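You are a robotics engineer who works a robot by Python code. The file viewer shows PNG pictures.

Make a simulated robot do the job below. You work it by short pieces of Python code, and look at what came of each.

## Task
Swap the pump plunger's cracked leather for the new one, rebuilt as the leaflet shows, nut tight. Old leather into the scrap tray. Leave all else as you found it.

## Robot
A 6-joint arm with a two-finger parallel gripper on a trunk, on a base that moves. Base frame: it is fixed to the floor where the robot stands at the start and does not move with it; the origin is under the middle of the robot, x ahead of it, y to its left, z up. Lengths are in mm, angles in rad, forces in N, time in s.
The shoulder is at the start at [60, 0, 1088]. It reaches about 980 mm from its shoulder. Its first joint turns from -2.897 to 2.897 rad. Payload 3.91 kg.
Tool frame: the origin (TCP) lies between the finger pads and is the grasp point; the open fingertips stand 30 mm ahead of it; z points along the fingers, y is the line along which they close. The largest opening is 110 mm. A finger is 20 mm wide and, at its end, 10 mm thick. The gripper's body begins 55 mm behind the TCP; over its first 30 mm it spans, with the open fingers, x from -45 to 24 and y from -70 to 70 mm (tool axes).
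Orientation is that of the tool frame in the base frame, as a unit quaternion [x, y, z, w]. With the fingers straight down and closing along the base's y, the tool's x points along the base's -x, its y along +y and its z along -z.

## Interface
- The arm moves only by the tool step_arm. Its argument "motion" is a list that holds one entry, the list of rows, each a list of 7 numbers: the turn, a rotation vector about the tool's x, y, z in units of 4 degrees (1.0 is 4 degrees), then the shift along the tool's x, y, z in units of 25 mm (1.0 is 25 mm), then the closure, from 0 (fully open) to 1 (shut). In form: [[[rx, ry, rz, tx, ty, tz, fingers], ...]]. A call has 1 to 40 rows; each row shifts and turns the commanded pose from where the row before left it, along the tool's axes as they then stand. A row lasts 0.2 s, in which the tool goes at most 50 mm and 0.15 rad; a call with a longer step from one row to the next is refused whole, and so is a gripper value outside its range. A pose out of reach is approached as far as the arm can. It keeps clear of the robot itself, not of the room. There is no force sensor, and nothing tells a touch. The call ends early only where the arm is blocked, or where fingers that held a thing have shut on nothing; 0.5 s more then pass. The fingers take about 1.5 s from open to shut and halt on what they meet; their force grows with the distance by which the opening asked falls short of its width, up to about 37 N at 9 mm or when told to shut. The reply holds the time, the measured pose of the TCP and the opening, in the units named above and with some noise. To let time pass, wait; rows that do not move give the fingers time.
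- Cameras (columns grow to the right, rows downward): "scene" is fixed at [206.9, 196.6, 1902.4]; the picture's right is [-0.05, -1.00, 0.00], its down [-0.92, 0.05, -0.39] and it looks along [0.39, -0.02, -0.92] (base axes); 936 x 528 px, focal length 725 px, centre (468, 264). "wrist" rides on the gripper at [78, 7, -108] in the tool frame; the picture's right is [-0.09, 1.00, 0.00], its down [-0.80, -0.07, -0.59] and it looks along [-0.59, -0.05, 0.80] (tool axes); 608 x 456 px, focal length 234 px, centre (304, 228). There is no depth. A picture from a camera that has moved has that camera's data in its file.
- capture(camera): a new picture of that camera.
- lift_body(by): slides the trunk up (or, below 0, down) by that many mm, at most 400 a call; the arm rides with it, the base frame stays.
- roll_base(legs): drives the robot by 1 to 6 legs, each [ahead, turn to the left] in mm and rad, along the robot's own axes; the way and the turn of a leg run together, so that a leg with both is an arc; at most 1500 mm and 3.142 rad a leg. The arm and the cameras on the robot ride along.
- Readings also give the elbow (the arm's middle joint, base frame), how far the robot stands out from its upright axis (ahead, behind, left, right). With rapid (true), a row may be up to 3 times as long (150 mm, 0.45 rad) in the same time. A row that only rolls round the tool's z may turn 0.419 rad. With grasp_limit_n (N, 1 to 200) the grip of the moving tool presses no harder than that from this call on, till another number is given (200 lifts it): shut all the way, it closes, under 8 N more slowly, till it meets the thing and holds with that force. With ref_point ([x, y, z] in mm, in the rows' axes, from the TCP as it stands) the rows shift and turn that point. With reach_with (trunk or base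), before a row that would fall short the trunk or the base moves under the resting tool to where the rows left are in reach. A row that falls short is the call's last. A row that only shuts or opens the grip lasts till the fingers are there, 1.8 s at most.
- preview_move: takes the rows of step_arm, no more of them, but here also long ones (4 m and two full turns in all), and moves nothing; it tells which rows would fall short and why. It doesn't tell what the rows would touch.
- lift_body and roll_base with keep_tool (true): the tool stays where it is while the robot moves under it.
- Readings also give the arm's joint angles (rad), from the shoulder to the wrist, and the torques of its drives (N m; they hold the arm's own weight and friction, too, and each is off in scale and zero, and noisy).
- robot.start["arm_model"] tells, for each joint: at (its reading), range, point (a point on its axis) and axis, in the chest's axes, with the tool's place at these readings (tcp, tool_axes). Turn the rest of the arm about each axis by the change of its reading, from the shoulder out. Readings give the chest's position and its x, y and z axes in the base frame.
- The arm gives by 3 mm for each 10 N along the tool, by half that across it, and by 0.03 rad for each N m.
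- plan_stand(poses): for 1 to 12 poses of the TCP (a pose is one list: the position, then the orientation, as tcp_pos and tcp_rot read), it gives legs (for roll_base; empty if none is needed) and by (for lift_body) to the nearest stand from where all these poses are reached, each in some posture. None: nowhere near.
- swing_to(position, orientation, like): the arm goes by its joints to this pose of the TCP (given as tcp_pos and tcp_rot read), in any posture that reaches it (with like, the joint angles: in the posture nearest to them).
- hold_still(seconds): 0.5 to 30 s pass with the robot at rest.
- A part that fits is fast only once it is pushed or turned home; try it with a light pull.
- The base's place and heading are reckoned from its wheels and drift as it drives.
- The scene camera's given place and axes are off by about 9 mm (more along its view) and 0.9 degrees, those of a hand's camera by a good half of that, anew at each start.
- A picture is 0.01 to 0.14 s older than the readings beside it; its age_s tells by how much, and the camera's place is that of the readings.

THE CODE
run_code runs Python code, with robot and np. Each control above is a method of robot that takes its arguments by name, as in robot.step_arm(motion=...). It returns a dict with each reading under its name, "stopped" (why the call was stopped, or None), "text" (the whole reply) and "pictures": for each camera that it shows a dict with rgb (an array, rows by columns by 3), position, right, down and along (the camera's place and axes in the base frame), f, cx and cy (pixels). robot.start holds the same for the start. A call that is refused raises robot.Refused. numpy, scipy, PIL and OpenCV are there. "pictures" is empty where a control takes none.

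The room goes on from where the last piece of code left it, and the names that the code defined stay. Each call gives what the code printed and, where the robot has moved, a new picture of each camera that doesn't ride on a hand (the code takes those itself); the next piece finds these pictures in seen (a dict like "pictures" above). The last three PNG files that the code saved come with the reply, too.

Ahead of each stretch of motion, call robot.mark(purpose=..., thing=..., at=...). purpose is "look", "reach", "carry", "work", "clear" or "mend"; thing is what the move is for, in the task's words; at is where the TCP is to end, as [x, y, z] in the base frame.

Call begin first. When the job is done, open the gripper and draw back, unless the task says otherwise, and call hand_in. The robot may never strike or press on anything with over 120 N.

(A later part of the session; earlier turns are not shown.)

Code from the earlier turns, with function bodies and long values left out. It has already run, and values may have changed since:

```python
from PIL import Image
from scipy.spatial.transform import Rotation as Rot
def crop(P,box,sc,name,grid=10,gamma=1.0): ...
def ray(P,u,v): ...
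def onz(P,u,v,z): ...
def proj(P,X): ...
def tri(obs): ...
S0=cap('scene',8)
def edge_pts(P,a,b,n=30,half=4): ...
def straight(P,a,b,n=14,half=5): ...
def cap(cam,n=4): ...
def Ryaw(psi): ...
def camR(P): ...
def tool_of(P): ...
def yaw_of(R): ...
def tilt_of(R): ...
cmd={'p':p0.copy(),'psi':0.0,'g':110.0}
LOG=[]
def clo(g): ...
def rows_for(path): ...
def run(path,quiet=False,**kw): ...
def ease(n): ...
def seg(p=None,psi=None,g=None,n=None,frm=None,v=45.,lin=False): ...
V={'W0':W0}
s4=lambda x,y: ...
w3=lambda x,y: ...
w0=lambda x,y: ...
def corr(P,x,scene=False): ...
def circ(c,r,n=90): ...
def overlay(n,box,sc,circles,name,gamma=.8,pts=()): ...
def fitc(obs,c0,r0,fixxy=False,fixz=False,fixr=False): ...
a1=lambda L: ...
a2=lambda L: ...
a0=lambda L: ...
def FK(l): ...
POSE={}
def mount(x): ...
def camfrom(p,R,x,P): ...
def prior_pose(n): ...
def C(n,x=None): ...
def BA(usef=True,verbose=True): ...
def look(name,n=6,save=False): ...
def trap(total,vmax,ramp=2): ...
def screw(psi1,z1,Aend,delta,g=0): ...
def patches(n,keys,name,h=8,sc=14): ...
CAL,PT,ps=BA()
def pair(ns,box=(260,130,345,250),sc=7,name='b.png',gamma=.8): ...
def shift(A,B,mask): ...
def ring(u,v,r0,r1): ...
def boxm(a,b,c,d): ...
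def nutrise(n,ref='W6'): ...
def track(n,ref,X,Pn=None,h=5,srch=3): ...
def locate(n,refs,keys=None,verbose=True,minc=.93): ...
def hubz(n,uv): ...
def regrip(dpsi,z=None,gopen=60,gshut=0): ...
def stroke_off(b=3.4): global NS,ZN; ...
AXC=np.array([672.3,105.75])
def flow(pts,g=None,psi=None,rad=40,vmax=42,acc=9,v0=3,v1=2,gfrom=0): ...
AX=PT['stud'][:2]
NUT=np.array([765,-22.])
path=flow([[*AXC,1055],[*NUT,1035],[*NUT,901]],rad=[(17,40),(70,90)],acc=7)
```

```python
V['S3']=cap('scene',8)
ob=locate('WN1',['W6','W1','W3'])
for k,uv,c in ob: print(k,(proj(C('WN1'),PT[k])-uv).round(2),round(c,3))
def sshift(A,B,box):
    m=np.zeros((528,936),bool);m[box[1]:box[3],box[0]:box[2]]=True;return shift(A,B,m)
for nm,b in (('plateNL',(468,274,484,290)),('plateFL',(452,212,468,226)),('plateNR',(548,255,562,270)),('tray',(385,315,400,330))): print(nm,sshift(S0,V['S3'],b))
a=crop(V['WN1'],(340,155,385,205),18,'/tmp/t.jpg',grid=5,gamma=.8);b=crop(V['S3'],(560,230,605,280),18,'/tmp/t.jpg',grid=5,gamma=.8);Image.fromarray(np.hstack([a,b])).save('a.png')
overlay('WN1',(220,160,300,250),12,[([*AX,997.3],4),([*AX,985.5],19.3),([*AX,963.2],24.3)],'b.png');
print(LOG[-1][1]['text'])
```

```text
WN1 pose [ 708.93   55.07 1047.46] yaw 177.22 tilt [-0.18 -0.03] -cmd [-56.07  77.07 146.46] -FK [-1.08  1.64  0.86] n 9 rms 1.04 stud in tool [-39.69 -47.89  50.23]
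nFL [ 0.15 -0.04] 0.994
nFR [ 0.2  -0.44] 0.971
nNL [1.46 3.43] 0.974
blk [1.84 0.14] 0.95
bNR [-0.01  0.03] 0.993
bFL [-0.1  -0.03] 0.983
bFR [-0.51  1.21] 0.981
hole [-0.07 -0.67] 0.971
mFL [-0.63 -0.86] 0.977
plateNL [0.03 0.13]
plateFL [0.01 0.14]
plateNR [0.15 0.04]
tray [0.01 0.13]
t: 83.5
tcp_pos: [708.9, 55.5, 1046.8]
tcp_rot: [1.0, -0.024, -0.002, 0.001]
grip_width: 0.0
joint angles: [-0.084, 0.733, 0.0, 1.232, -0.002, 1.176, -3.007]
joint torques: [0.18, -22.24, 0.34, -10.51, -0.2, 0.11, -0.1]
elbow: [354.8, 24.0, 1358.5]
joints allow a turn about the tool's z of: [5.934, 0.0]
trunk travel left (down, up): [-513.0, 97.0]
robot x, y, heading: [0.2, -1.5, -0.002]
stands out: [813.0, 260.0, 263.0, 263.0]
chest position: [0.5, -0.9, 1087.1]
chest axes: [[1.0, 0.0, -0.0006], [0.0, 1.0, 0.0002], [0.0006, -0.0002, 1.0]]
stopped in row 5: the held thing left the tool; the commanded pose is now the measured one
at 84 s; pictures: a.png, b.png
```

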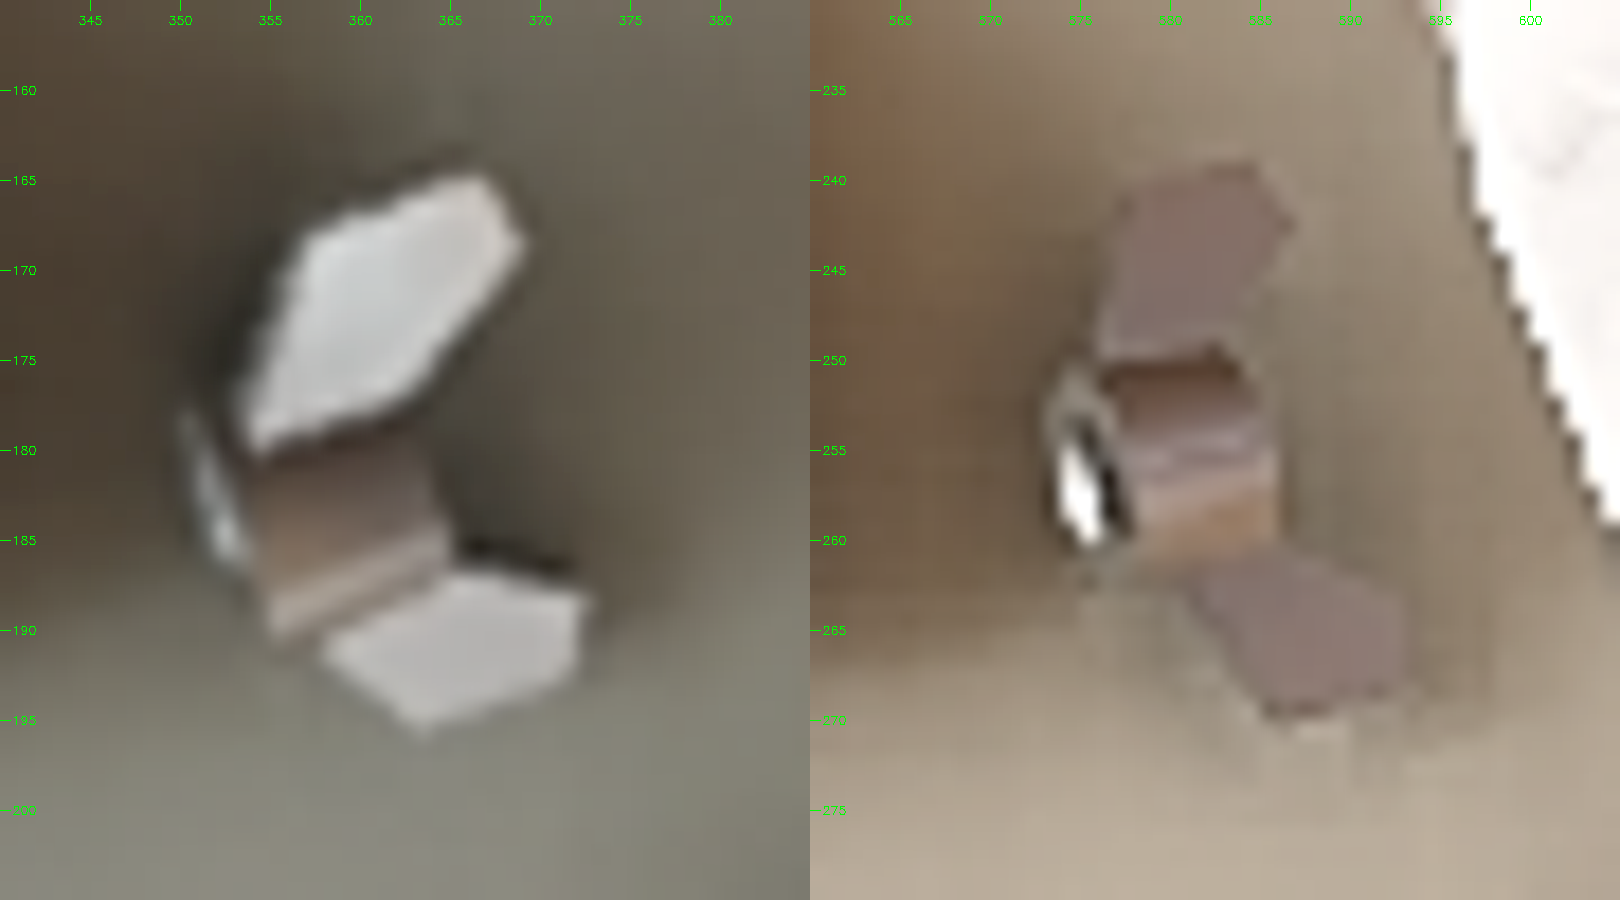

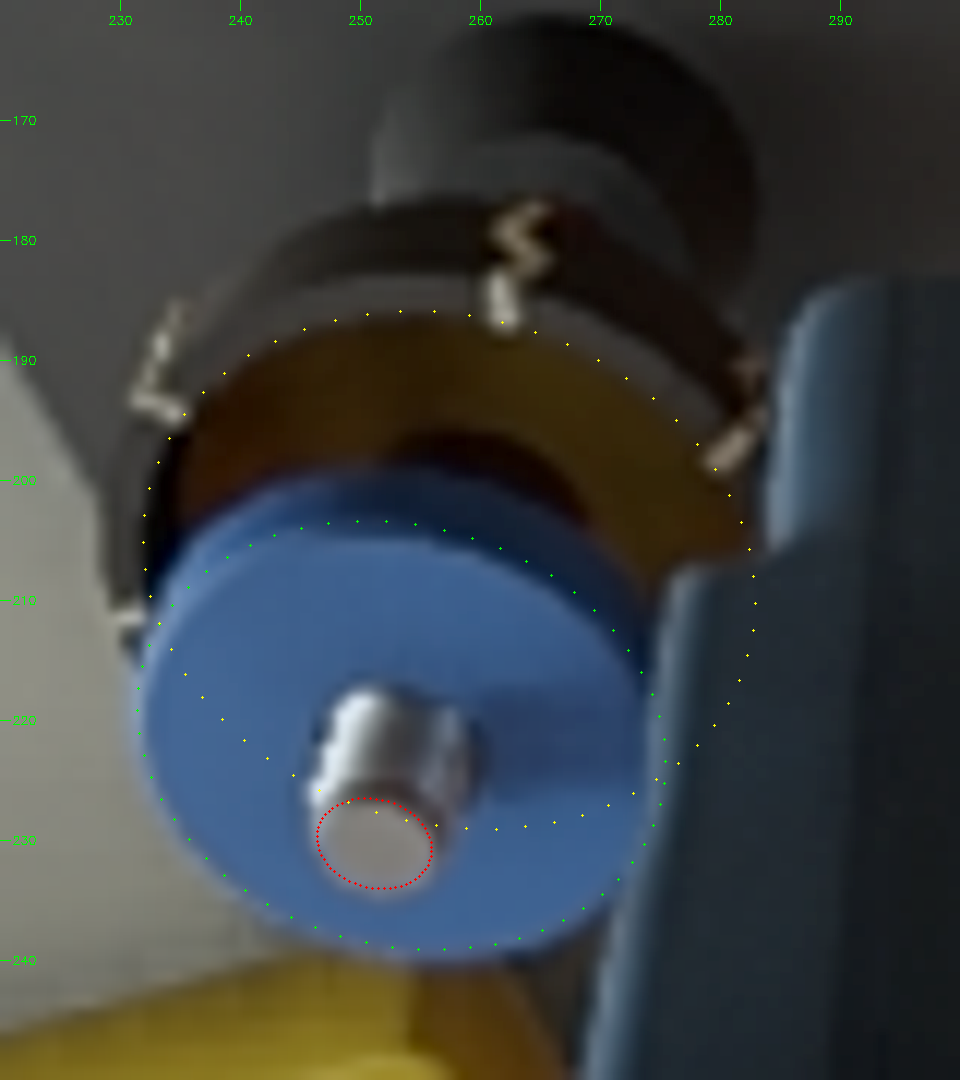

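```python
for c,l in LOG: print(l['t'],l['chest position'],l['chest axes'][2],l['grip_width'],l['trunk travel left (down, up)'],l['robot x, y, heading'])
n1=lambda x,y:(340+x/18,155+y/18);n2=lambda x,y:(560+(x-810)/18,230+y/18)
for nm,a,b in (('A top',(527,242),(1298,225)),('A tip',(482,174),(1253,162)),('A low',(306,236),(1118,203)),('B top',(592,598),(1400,603)),('B tip',(574,680),(1408,692)),('B low',(423,742),(1272,722))):
    X,e=tri([(C('WN1'),*n1(*a)),(C('S3'),*n2(*b))]);print(nm,X.round(1),e)
crop(S0,(165,25,445,120),6,'a.png',grid=0);
```

```text
2.9 [0.7, 0.7, 1087.9] [0.0001, 0.0, 1.0] 70.1 [-513.0, 97.0] [0.2, -1.5, -0.002]
5.0 [0.8, 0.7, 1087.9] [0.0002, 0.0, 1.0] 44.3 [-513.0, 97.0] [0.2, -1.5, -0.002]
6.1 [0.4, 0.6, 1088.0] [-0.0002, -0.0001, 1.0] 30.0 [-513.0, 97.0] [0.2, -1.5, -0.002]
7.5 [0.5, 0.7, 1087.9] [-0.0002, 0.0, 1.0] 18.6 [-513.0, 97.0] [0.2, -1.5, -0.002]
9.0 [0.9, 1.0, 1087.9] [0.0003, 0.0003, 1.0] 18.6 [-513.0, 97.0] [0.2, -1.5, -0.002]
14.9 [0.5, 0.7, 1087.9] [-0.0001, 0.0, 1.0] 18.6 [-513.0, 97.0] [0.2, -1.5, -0.002]
19.0 [1.0, 1.0, 1087.9] [0.0004, 0.0003, 1.0] 18.6 [-513.0, 97.0] [0.2, -1.5, -0.002]
24.2 [1.1, 1.1, 1087.8] [0.0005, 0.0004, 1.0] 18.6 [-513.0, 97.0] [0.2, -1.5, -0.002]
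28.7 [0.8, 0.8, 1087.9] [0.0002, 0.0, 1.0] 18.6 [-513.0, 97.0] [0.2, -1.5, -0.002]
33.9 [0.8, 0.5, 1087.9] [0.0002, -0.0002, 1.0] 18.6 [-513.0, 97.0] [0.2, -1.5, -0.002]
38.4 [0.8, 0.9, 1087.9] [0.0002, 0.0002, 1.0] 18.6 [-513.0, 97.0] [0.2, -1.5, -0.002]
43.6 [1.0, 0.8, 1087.9] [0.0004, 0.0001, 1.0] 18.6 [-513.0, 97.0] [0.2, -1.5, -0.002]
44.1 [1.7, 0.4, 1087.9] [0.001, 0.0001, 1.0] 18.6 [-513.0, 97.0] [0.2, -1.5, -0.002]
48.4 [0.2, 0.6, 1087.3] [0.0004, 0.0002, 1.0] 18.6 [-513.0, 97.0] [0.2, -1.5, -0.002]
53.6 [-0.1, -0.1, 1087.3] [0.0011, 0.0001, 1.0] 18.6 [-513.0, 97.0] [0.2, -1.5, -0.002]
58.3 [-0.8, -0.4, 1087.1] [0.0002, 0.0, 1.0] 18.6 [-513.0, 97.0] [0.2, -1.5, -0.002]
63.4 [1.4, 0.3, 1088.3] [0.0009, -0.0002, 1.0] 18.6 [-513.0, 97.0] [0.2, -1.5, -0.002]
67.6 [1.0, 0.8, 1088.0] [0.0002, 0.0, 1.0] 18.6 [-513.0, 97.0] [0.2, -1.5, -0.002]
72.8 [0.2, 0.2, 1088.4] [0.0008, 0.0003, 1.0] 18.6 [-513.0, 97.0] [0.2, -1.5, -0.002]
77.1 [0.1, -0.6, 1087.1] [0.0002, 0.0, 1.0] 18.6 [-513.0, 97.0] [0.2, -1.5, -0.002]
82.3 [0.5, -0.4, 1087.1] [0.0005, 0.0003, 1.0] 18.6 [-513.0, 97.0] [0.2, -1.5, -0.002]
83.5 [0.5, -0.9, 1087.1] [0.0006, -0.0002, 1.0] 0.0 [-513.0, 97.0] [0.2, -1.5, -0.002]
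A top [662.3 -18.7 885. ] [array([ 0., -0.]), array([-0.,  0.])]
A tip [668.  -15.4 886. ] [array([ 0., -0.]), array([-0.,  0.])]
A low [665.1  -3.7 885.4] [array([-0.2,  0. ]), array([ 0.1, -0. ])]
B top [630.4 -25.4 876.7] [array([-0.4,  0. ]), array([ 0.3, -0.1])]
B tip [622.8 -25.  875.1] [array([-0.1,  0. ]), array([ 0.1, -0. ])]
B low [620.1 -13.2 876.7] [array([-0.4,  0. ]), array([ 0.4, -0. ])]
at 84 s; pictures: a.png
```

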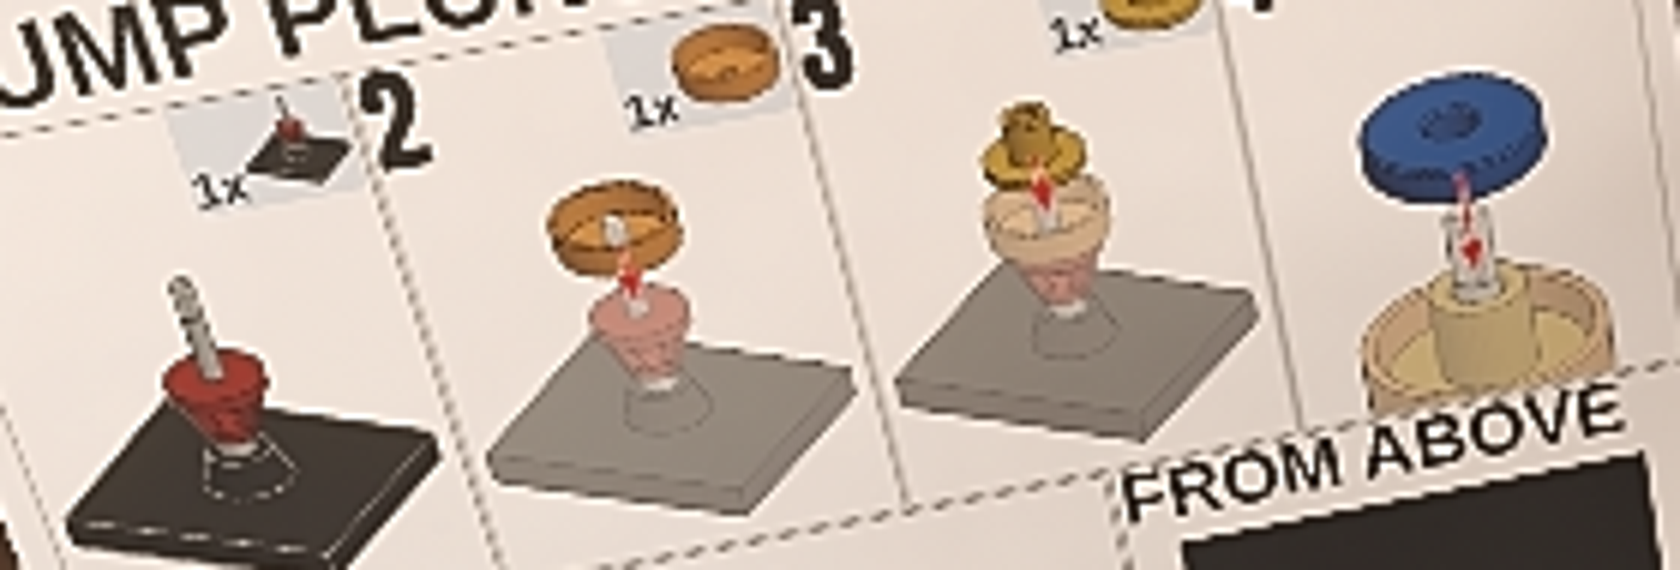

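```python
def asR(o): return o if isinstance(o,Rot) else Ryaw(o)
cmd['p']=np.array([708.9,55.2,1047.2]);cmd['R']=POSE['WN1'][1];cmd['psi']=177.25;cmd['g']=0
def rows_for(path):
    p,R=cmd['p'].copy(),cmd['R'];rows=[]
    for q,o,g in path:
        R1=asR(o);d=R.inv().apply(np.asarray(q,float)-p);w=np.degrees((R.inv()*R1).as_rotvec())
        rows.append([round(float(v),7) for v in np.r_[w/4,d/25]]+[clo(g)])
        p,R=np.asarray(q,float),R1
    return rows
def run(path,quiet=False,**kw):
    rows=rows_for(path)
    pv=robot.preview_move(motion=[rows])['text']
    if 'every row is in reach' not in pv: raise RuntimeError(pv)
    r=robot.step_arm(motion=[rows],**kw)
    o=path[-1][1];cmd['p']=np.asarray(path[-1][0],float).copy();cmd['R']=asR(o);cmd['psi']=yaw_of(o) if isinstance(o,Rot) else o;cmd['g']=path[-1][2]
    R=Rot.from_quat(r['tcp_rot'])
    LOG.append((dict(cmd),{k:v for k,v in r.items() if k!='pictures'}))
    print('t',r['t'],'stop',r['stopped'],'cmd',cmd['p'].round(1),round(cmd['psi'],1),'| tcp',r['tcp_pos'],'yaw %.1f'%yaw_of(R),'tilt',tilt_of(R).round(2),'grip',r['grip_width'],'q7',r['joint angles'][-1],'tq',r['joint torques'])
    if r['stopped']: raise RuntimeError(r['stopped'])
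    return r
PS=160.
path=flow([[*AX,1044],[*AX,1006.3]],g=56,psi=PS,rad=[(25,14)],acc=4,vmax=16,v0=2,v1=1.5)
print(len(path))
robot.mark(purpose='reach',thing='blue washer',at=[671.5,104.8,1007])
r=run(path);look('WW1');locate('WW1',['W6','W1','W3'])
overlay('WW1',(240,130,370,240),10,[([*AX,997.3],4),([*AX,985.5],19.3),([*AX,963.2],24.3)],'b.png');
crop(V['WW1'],(0,0,608,300),3,'a.png',grid=20,gamma=.8);
```

```text
10
t 85.9 stop None cmd [ 671.5  104.8 1006.3] 160.0 | tcp [671.9, 104.3, 1006.3] yaw 160.3 tilt [ 0.11 -0.02] grip 56.4 q7 -2.627 tq [-0.38, -21.79, 0.33, -9.53, -0.14, -0.04, -0.09]
WW1 tool [ 670.95  105.72 1006.53] yaw 160.26 tilt [0.05 0.04] err [-0.51  0.93  0.23] FKerr [ 0.34 -1.01 -0.5 ]
WW1 pose [ 671.65  104.37 1006.69] yaw 160.19 tilt [ 0.09 -0.04] -cmd [ 0.19 -0.43  0.39] -FK [-0.15  0.58  0.9 ] n 10 rms 0.17 stud in tool [-0.34 -0.34  9.37]
at 86 s; pictures: scene, b.png, a.png
```

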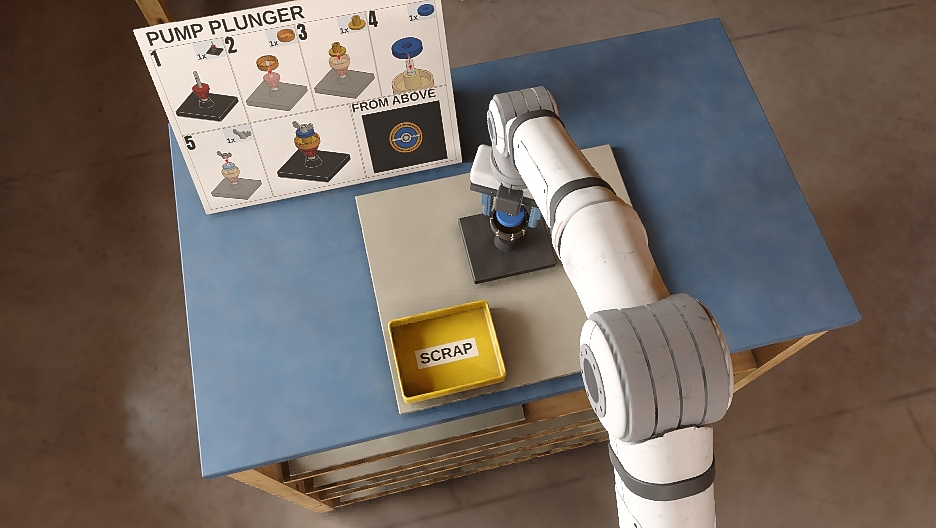

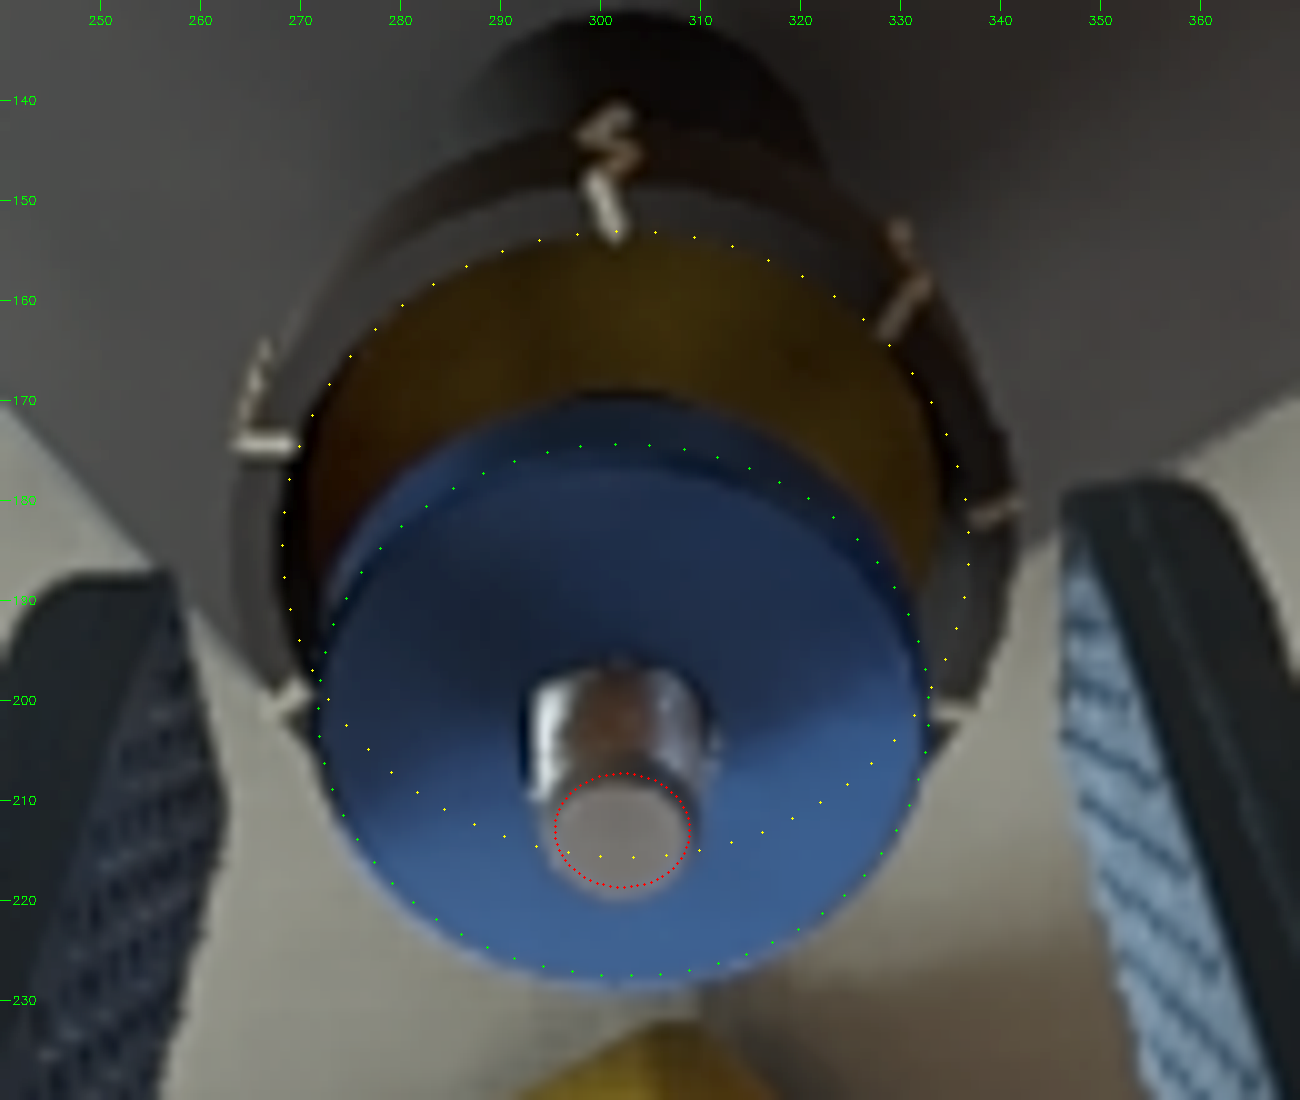

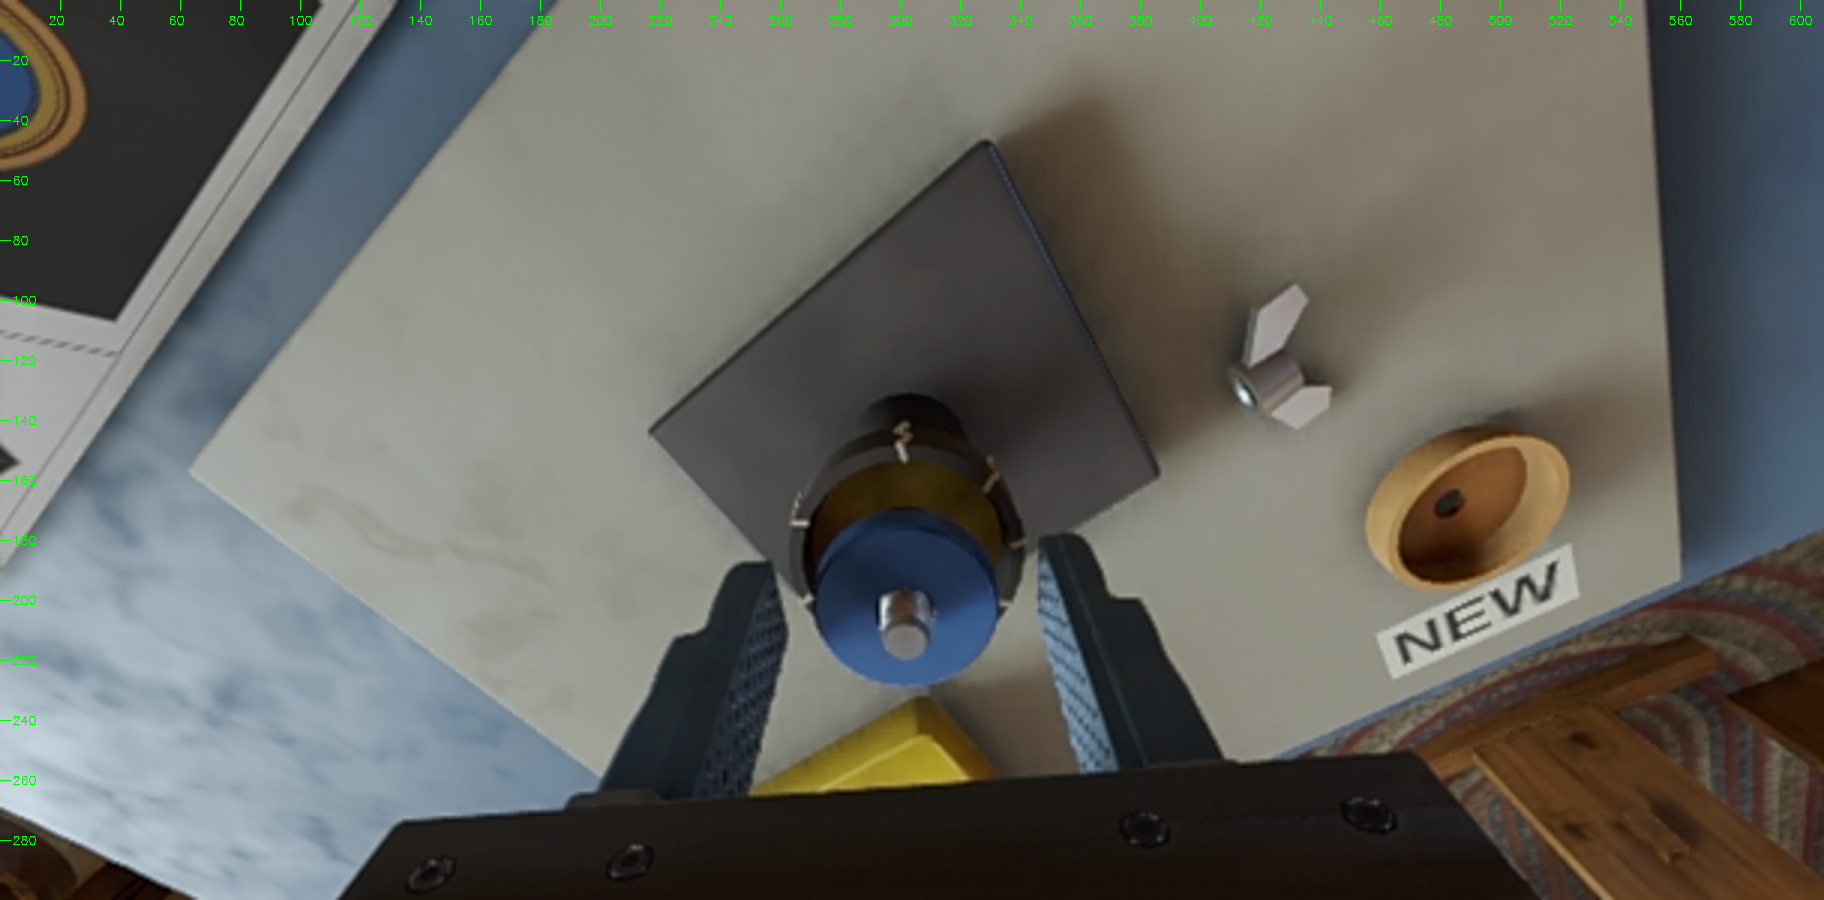

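```python
AXC=AX+[-.3,.5]
robot.mark(purpose='carry',thing='blue washer',at=[690,250,901])
r=run([([*AXC,1006.3],PS,56),([*AXC,1006.3],PS,0)])
look('WW2');locate('WW2',['W6','W1','W3'])
r=run(seg([*AXC,1036],n=8))
look('WW3');locate('WW3',['W6','W1','W3'])
pair(['WW2','WW3'],box=(250,120,355,240),sc=8)
```

```text
t 87.4 stop None cmd [ 671.2  105.3 1006.3] 160.0 | tcp [671.0, 104.1, 1006.6] yaw 160.2 tilt [ 0.23 -0.04] grip 38.3 q7 -2.627 tq [-0.56, -19.86, 0.28, -7.86, -0.02, 0.51, -0.06]
WW2 tool [ 671.09  105.53 1006.74] yaw 160.19 tilt [0.18 0.02] err [-0.07  0.24  0.44] FKerr [ 0.96 -1.53 -0.36]
WW2 pose [ 671.87  104.61 1007.33] yaw 160.24 tilt [ 0.21 -0.07] -cmd [ 0.71 -0.68  1.03] -FK [-0.25  0.85  1.39] n 10 rms 0.16 stud in tool [-0.49 -0.03 10.01]
t 89.2 stop None cmd [ 671.2  105.3 1036. ] 160.0 | tcp [671.8, 104.8, 1035.2] yaw 160.2 tilt [0. 0.] grip 38.3 q7 -2.625 tq [0.51, -21.57, 0.23, -10.34, -0.18, 0.13, -0.12]
WW3 tool [ 671.2   105.25 1034.83] yaw 160.19 tilt [0.04 0.05] err [ 0.04 -0.05 -1.17] FKerr [ 0.31 -0.28 -0.75]
WW3 pose [ 671.39  105.48 1035.45] yaw 160.26 tilt [-0.03  0.04] -cmd [ 0.23  0.18 -0.55] -FK [-0.08  0.47  0.2 ] n 11 rms 0.16 stud in tool [ 0.32  0.64 38.12]
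at 89 s; pictures: scene, b.png
```

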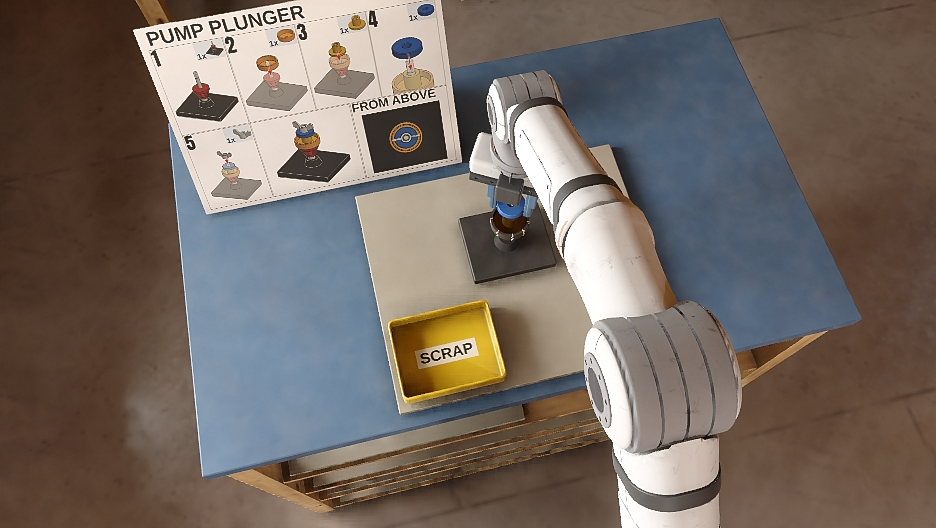

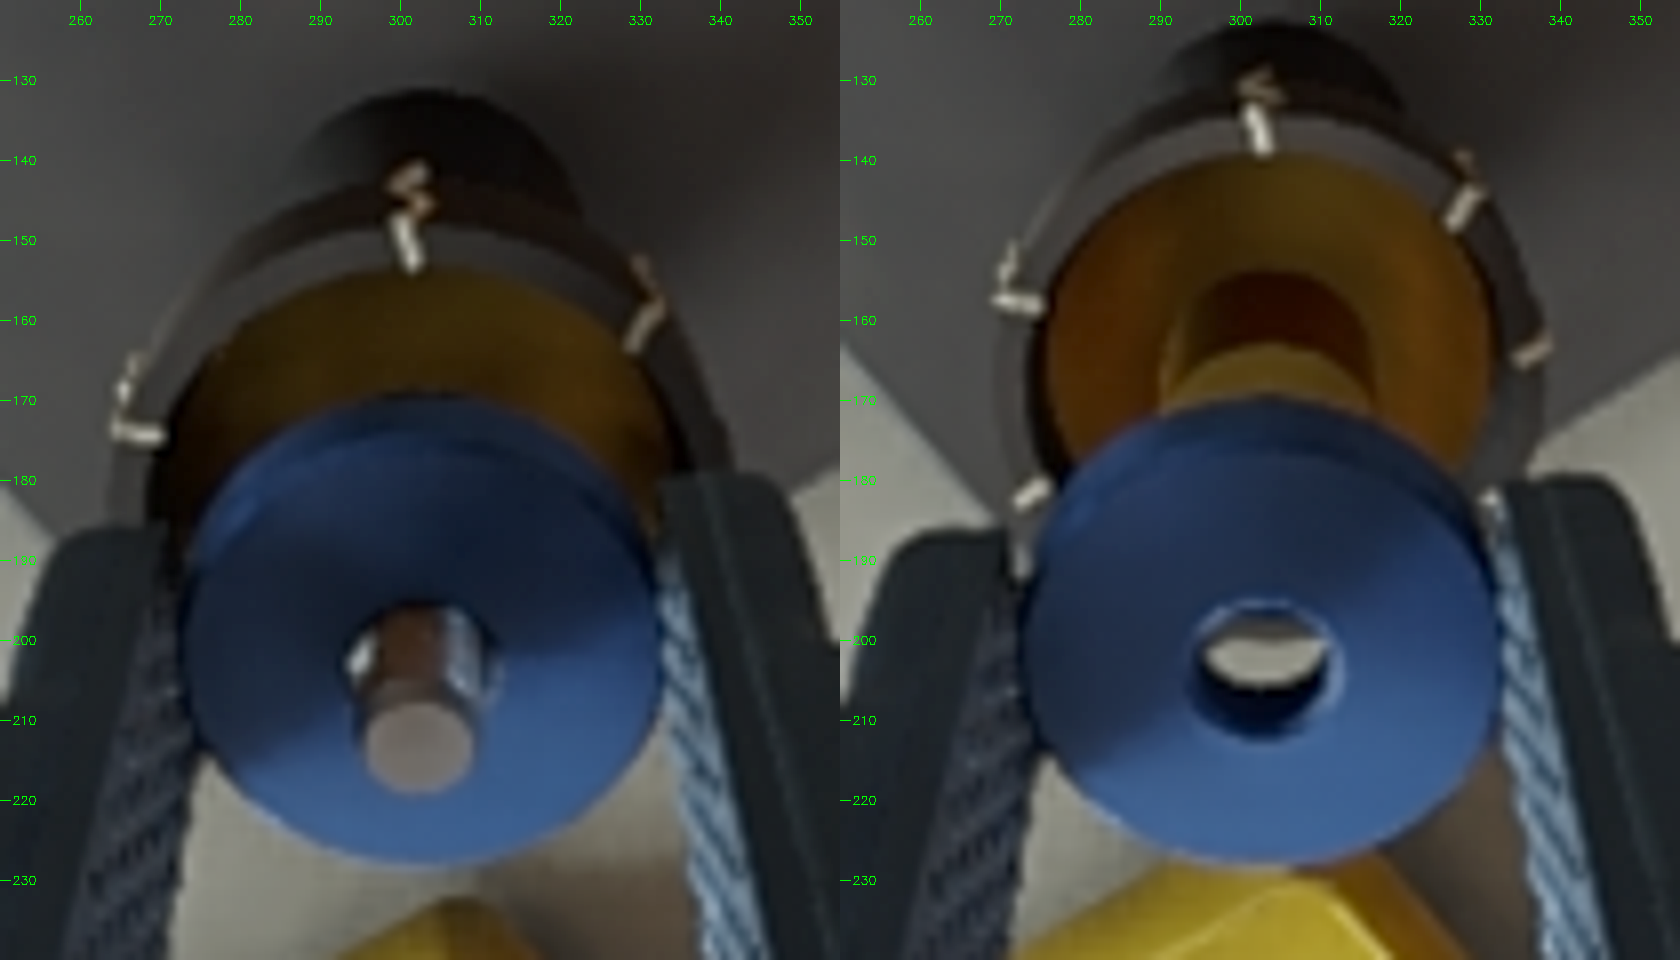

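```python
WAS=np.array([703,252.]);FOL=np.array([640,242.])
path=flow([[*WAS,1042],[*WAS,899.8]],rad=[(75,85)],acc=7,v1=1)
robot.mark(purpose='carry',thing='blue washer',at=[703,252,900])
r=run(path);look('WW4');ob=locate('WW4',['W6','W1','W3','W2'])
for k,uv,c in ob: print(k,(proj(C('WW4'),PT[k])-uv).round(2),round(c,3))
crop(V['WW4'],(0,0,608,300),3,'a.png',grid=20,gamma=.8);pair(['WW3','WW4'],box=(250,120,355,240),sc=8)
```

```text
t 92.0 stop None cmd [703.  252.  899.8] 160.0 | tcp [704.3, 250.8, 903.0] yaw 160.2 tilt [ 0.11 -0.02] grip 38.3 q7 -2.423 tq [-0.19, -20.21, 0.37, -7.21, -0.18, -0.14, -0.04]
WW4 tool [703.19 251.42 903.06] yaw 160.21 tilt [ 0.05 -0.02] err [ 0.19 -0.58  3.26] FKerr [ 0.65 -0.23  1.85]
WW4 pose [703.13 251.33 902.97] yaw 160.20 tilt [ 0.04 -0.02] -cmd [ 0.13 -0.67  3.17] -FK [-0.52 -0.44  1.33] n 1 rms 0.00 stud in tool [ 19.91 148.61 -94.31]
mFL [ 0.01 -0.  ] 0.983
at 92 s; pictures: scene, a.png, b.png
```

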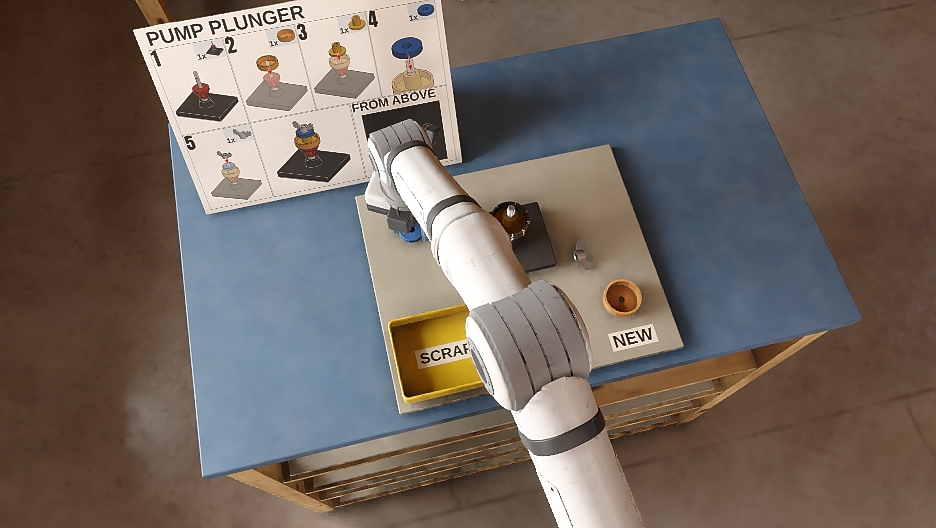

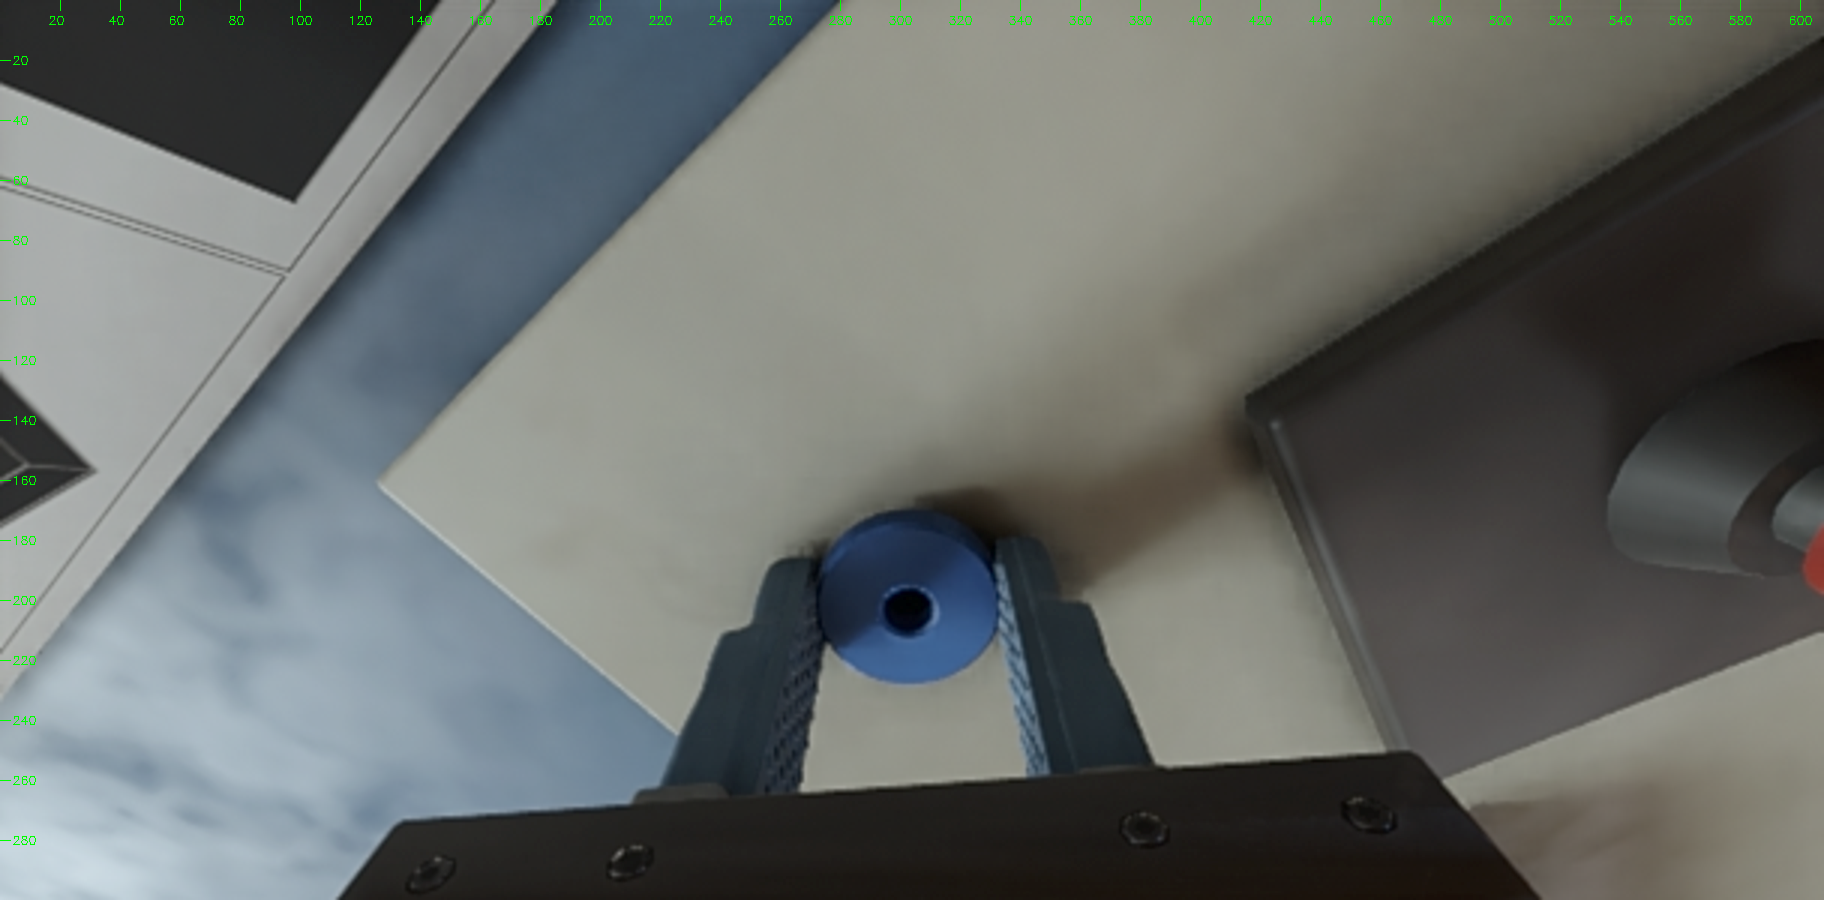

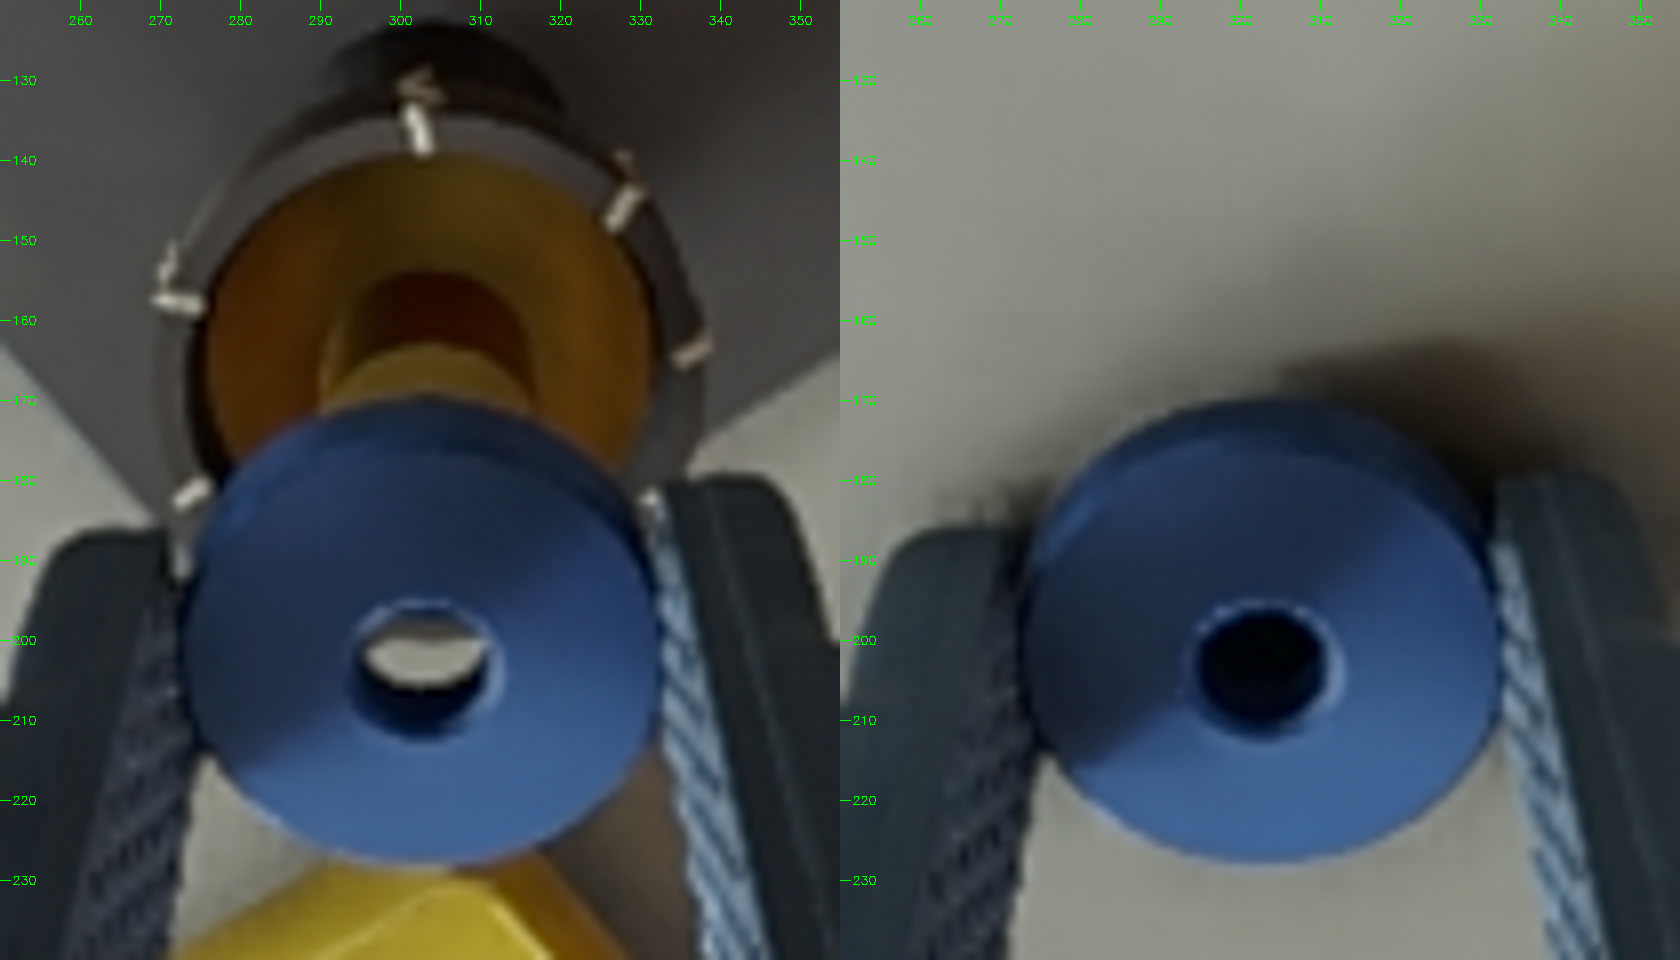

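```python
b3=lambda L:[(250+(x-840)/8,120+y/8) for x,y in L]
print('fol hub top',fitc({'WW3':b3([(1270,342),(1200,365),(1340,368),(1166,408),(1372,410)])},[*AX,977],10,fixxy=True))
print('fol hub base',fitc({'WW3':b3([(1270,270),(1200,295),(1345,300)])},[*AX,957],10.5,fixxy=True,fixr=True))
robot.mark(purpose='clear',thing='blue washer',at=[703,252,1000])
r=run([(cmd['p'],PS,50)]);look('WW5');print(shift(V['WW4'],V['WW5'],ring(302.5,202,0,26)))
robot.mark(purpose='reach',thing='brass follower',at=[671.3,105,995])
AXC=AX+[-.2,.3]
r=run(flow([[*WAS,1052],[*AXC,1052],[*AXC,995]],rad=[(80,70),(45,18)],acc=7,v1=1))
look('WF1');locate('WF1',['W6','W1','W3'])
overlay('WF1',(240,130,370,250),9,[([*AX,997.3],4.2),([*AX,977],10.5),([*AX,963.2],24.3)],'b.png');
```

```text
fol hub top (array([671.46, 104.79, 975.06]), np.float64(10.53), 0.17)
fol hub base (array([671.46, 104.79, 954.96]), 10.5, 0.12)
t 93.0 stop None cmd [703.  252.  899.8] 160.0 | tcp [704.8, 251.7, 902.0] yaw 160.2 tilt [0. 0.] grip 50.1 q7 -2.421 tq [1.63, -20.35, 0.36, -6.04, -0.64, 0.27, -0.12]
WW5 tool [703.87 252.88 902.06] yaw 160.18 tilt [0.05 0.03] err [0.87 0.88 2.26] FKerr [0.34 1.25 1.22]
[ 2.31 -2.42]
t 96.4 stop None cmd [671.3 105.1 995. ] 160.0 | tcp [671.1, 103.2, 995.7] yaw 160.2 tilt [ 0.11 -0.02] grip 50.1 q7 -2.627 tq [-0.39, -20.94, 0.23, -8.23, -0.12, 0.2, -0.06]
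WF1 tool [670.72 104.67 995.5 ] yaw 160.18 tilt [0.11 0.01] err [-0.53 -0.43  0.5 ] FKerr [-0.3  -0.33 -1.37]
WF1 pose [671.18 104.63 996.15] yaw 160.20 tilt [ 0.08 -0.06] -cmd [-0.08 -0.47  1.15] -FK [ 0.22 -0.14  2.53] n 10 rms 0.19 stud in tool [ 0.21 -0.25 -1.17]
at 96 s; pictures: scene, b.png
```

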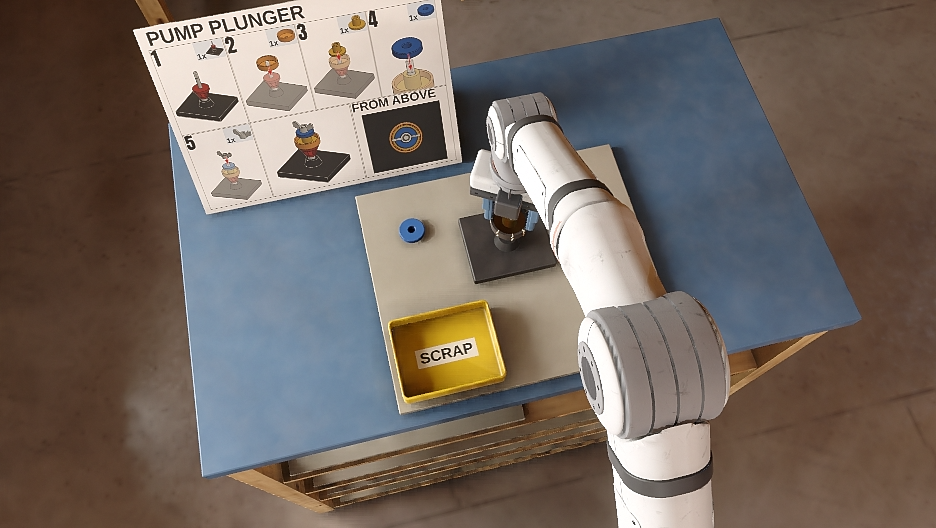

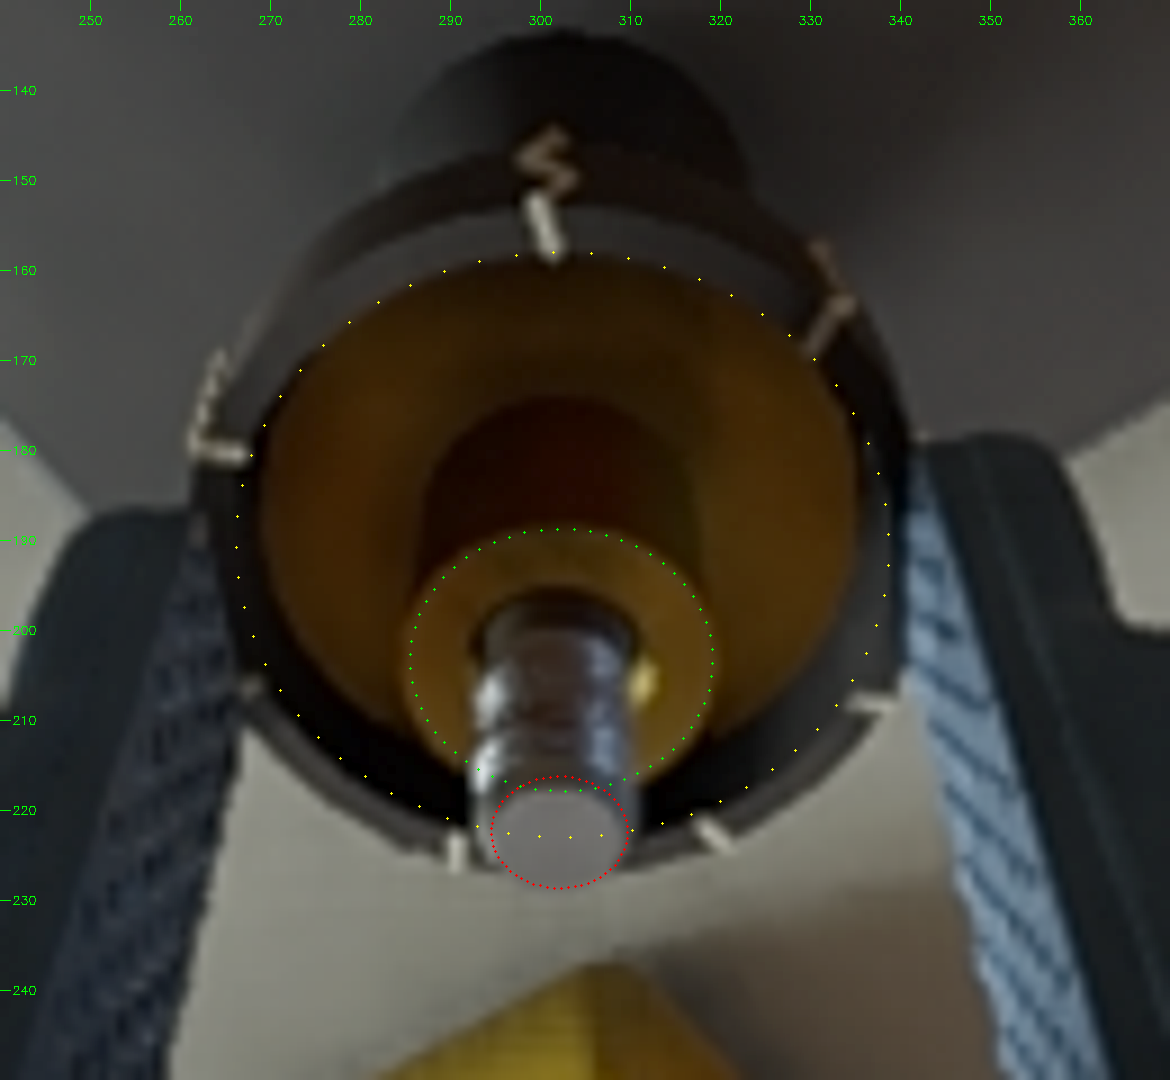

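```python
print('mFL',shift(V['WW4'],V['WW5'],boxm(118,152,138,170)),'plate',shift(V['WW4'],V['WW5'],boxm(408,122,432,150)),'blk',shift(V['WW4'],V['WW5'],boxm(88,55,108,75)))
robot.mark(purpose='carry',thing='brass follower',at=[640,242,915])
AXC=AX+[-.1,.6]
r=run([([*AXC,994],PS,50),([*AXC,994],PS,0)])
look('WF2');locate('WF2',['W6','W1','W3'])
r=run(seg([*AXC,1053],n=12))
look('WF3');locate('WF3',['W6','W1','W3'])
pair(['WF2','WF3'],box=(250,110,355,240),sc=8)
```

```text
mFL [ 2.41 -0.63] plate [ 3.42 -1.1 ] blk [ 2.93 -1.21]
t 97.4 stop None cmd [671.4 105.4 994. ] 160.0 | tcp [672.0, 105.0, 994.4] yaw 159.9 tilt [ 0.23 -0.04] grip 19.7 q7 -2.618 tq [-0.8, -18.53, 0.2, -7.06, -0.05, 0.37, -0.09]
WF2 tool [671.42 106.1  995.06] yaw 159.88 tilt [ 0.26 -0.03] err [0.07 0.71 1.06] FKerr [-0.13  0.18 -0.22]
WF2 pose [671.41 105.15 995.84] yaw 159.88 tilt [ 0.25 -0.1 ] -cmd [ 0.06 -0.24  1.84] -FK [ 0.18 -0.42  2.06] n 10 rms 0.21 stud in tool [ 0.17  0.32 -1.49]
t 100.1 stop None cmd [ 671.4  105.4 1053. ] 160.0 | tcp [670.5, 105.9, 1051.2] yaw 159.9 tilt [ 0.11 -0.02] grip 19.7 q7 -2.618 tq [-0.16, -21.47, 0.27, -11.0, -0.12, 0.18, -0.07]
WF3 tool [ 670.86  106.92 1051.75] yaw 159.85 tilt [0.11 0.02] err [-0.49  1.53 -1.25] FKerr [-0.01  0.34 -1.29]
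WF3 pose [ 672.17  105.61 1051.51] yaw 159.99 tilt [-0.14 -0.  ] -cmd [ 0.81  0.22 -1.49] -FK [ 0.82 -0.12 -0.2 ] n 12 rms 0.63 stud in tool [-0.27  0.96 54.19]
at 100 s; pictures: scene, b.png
```

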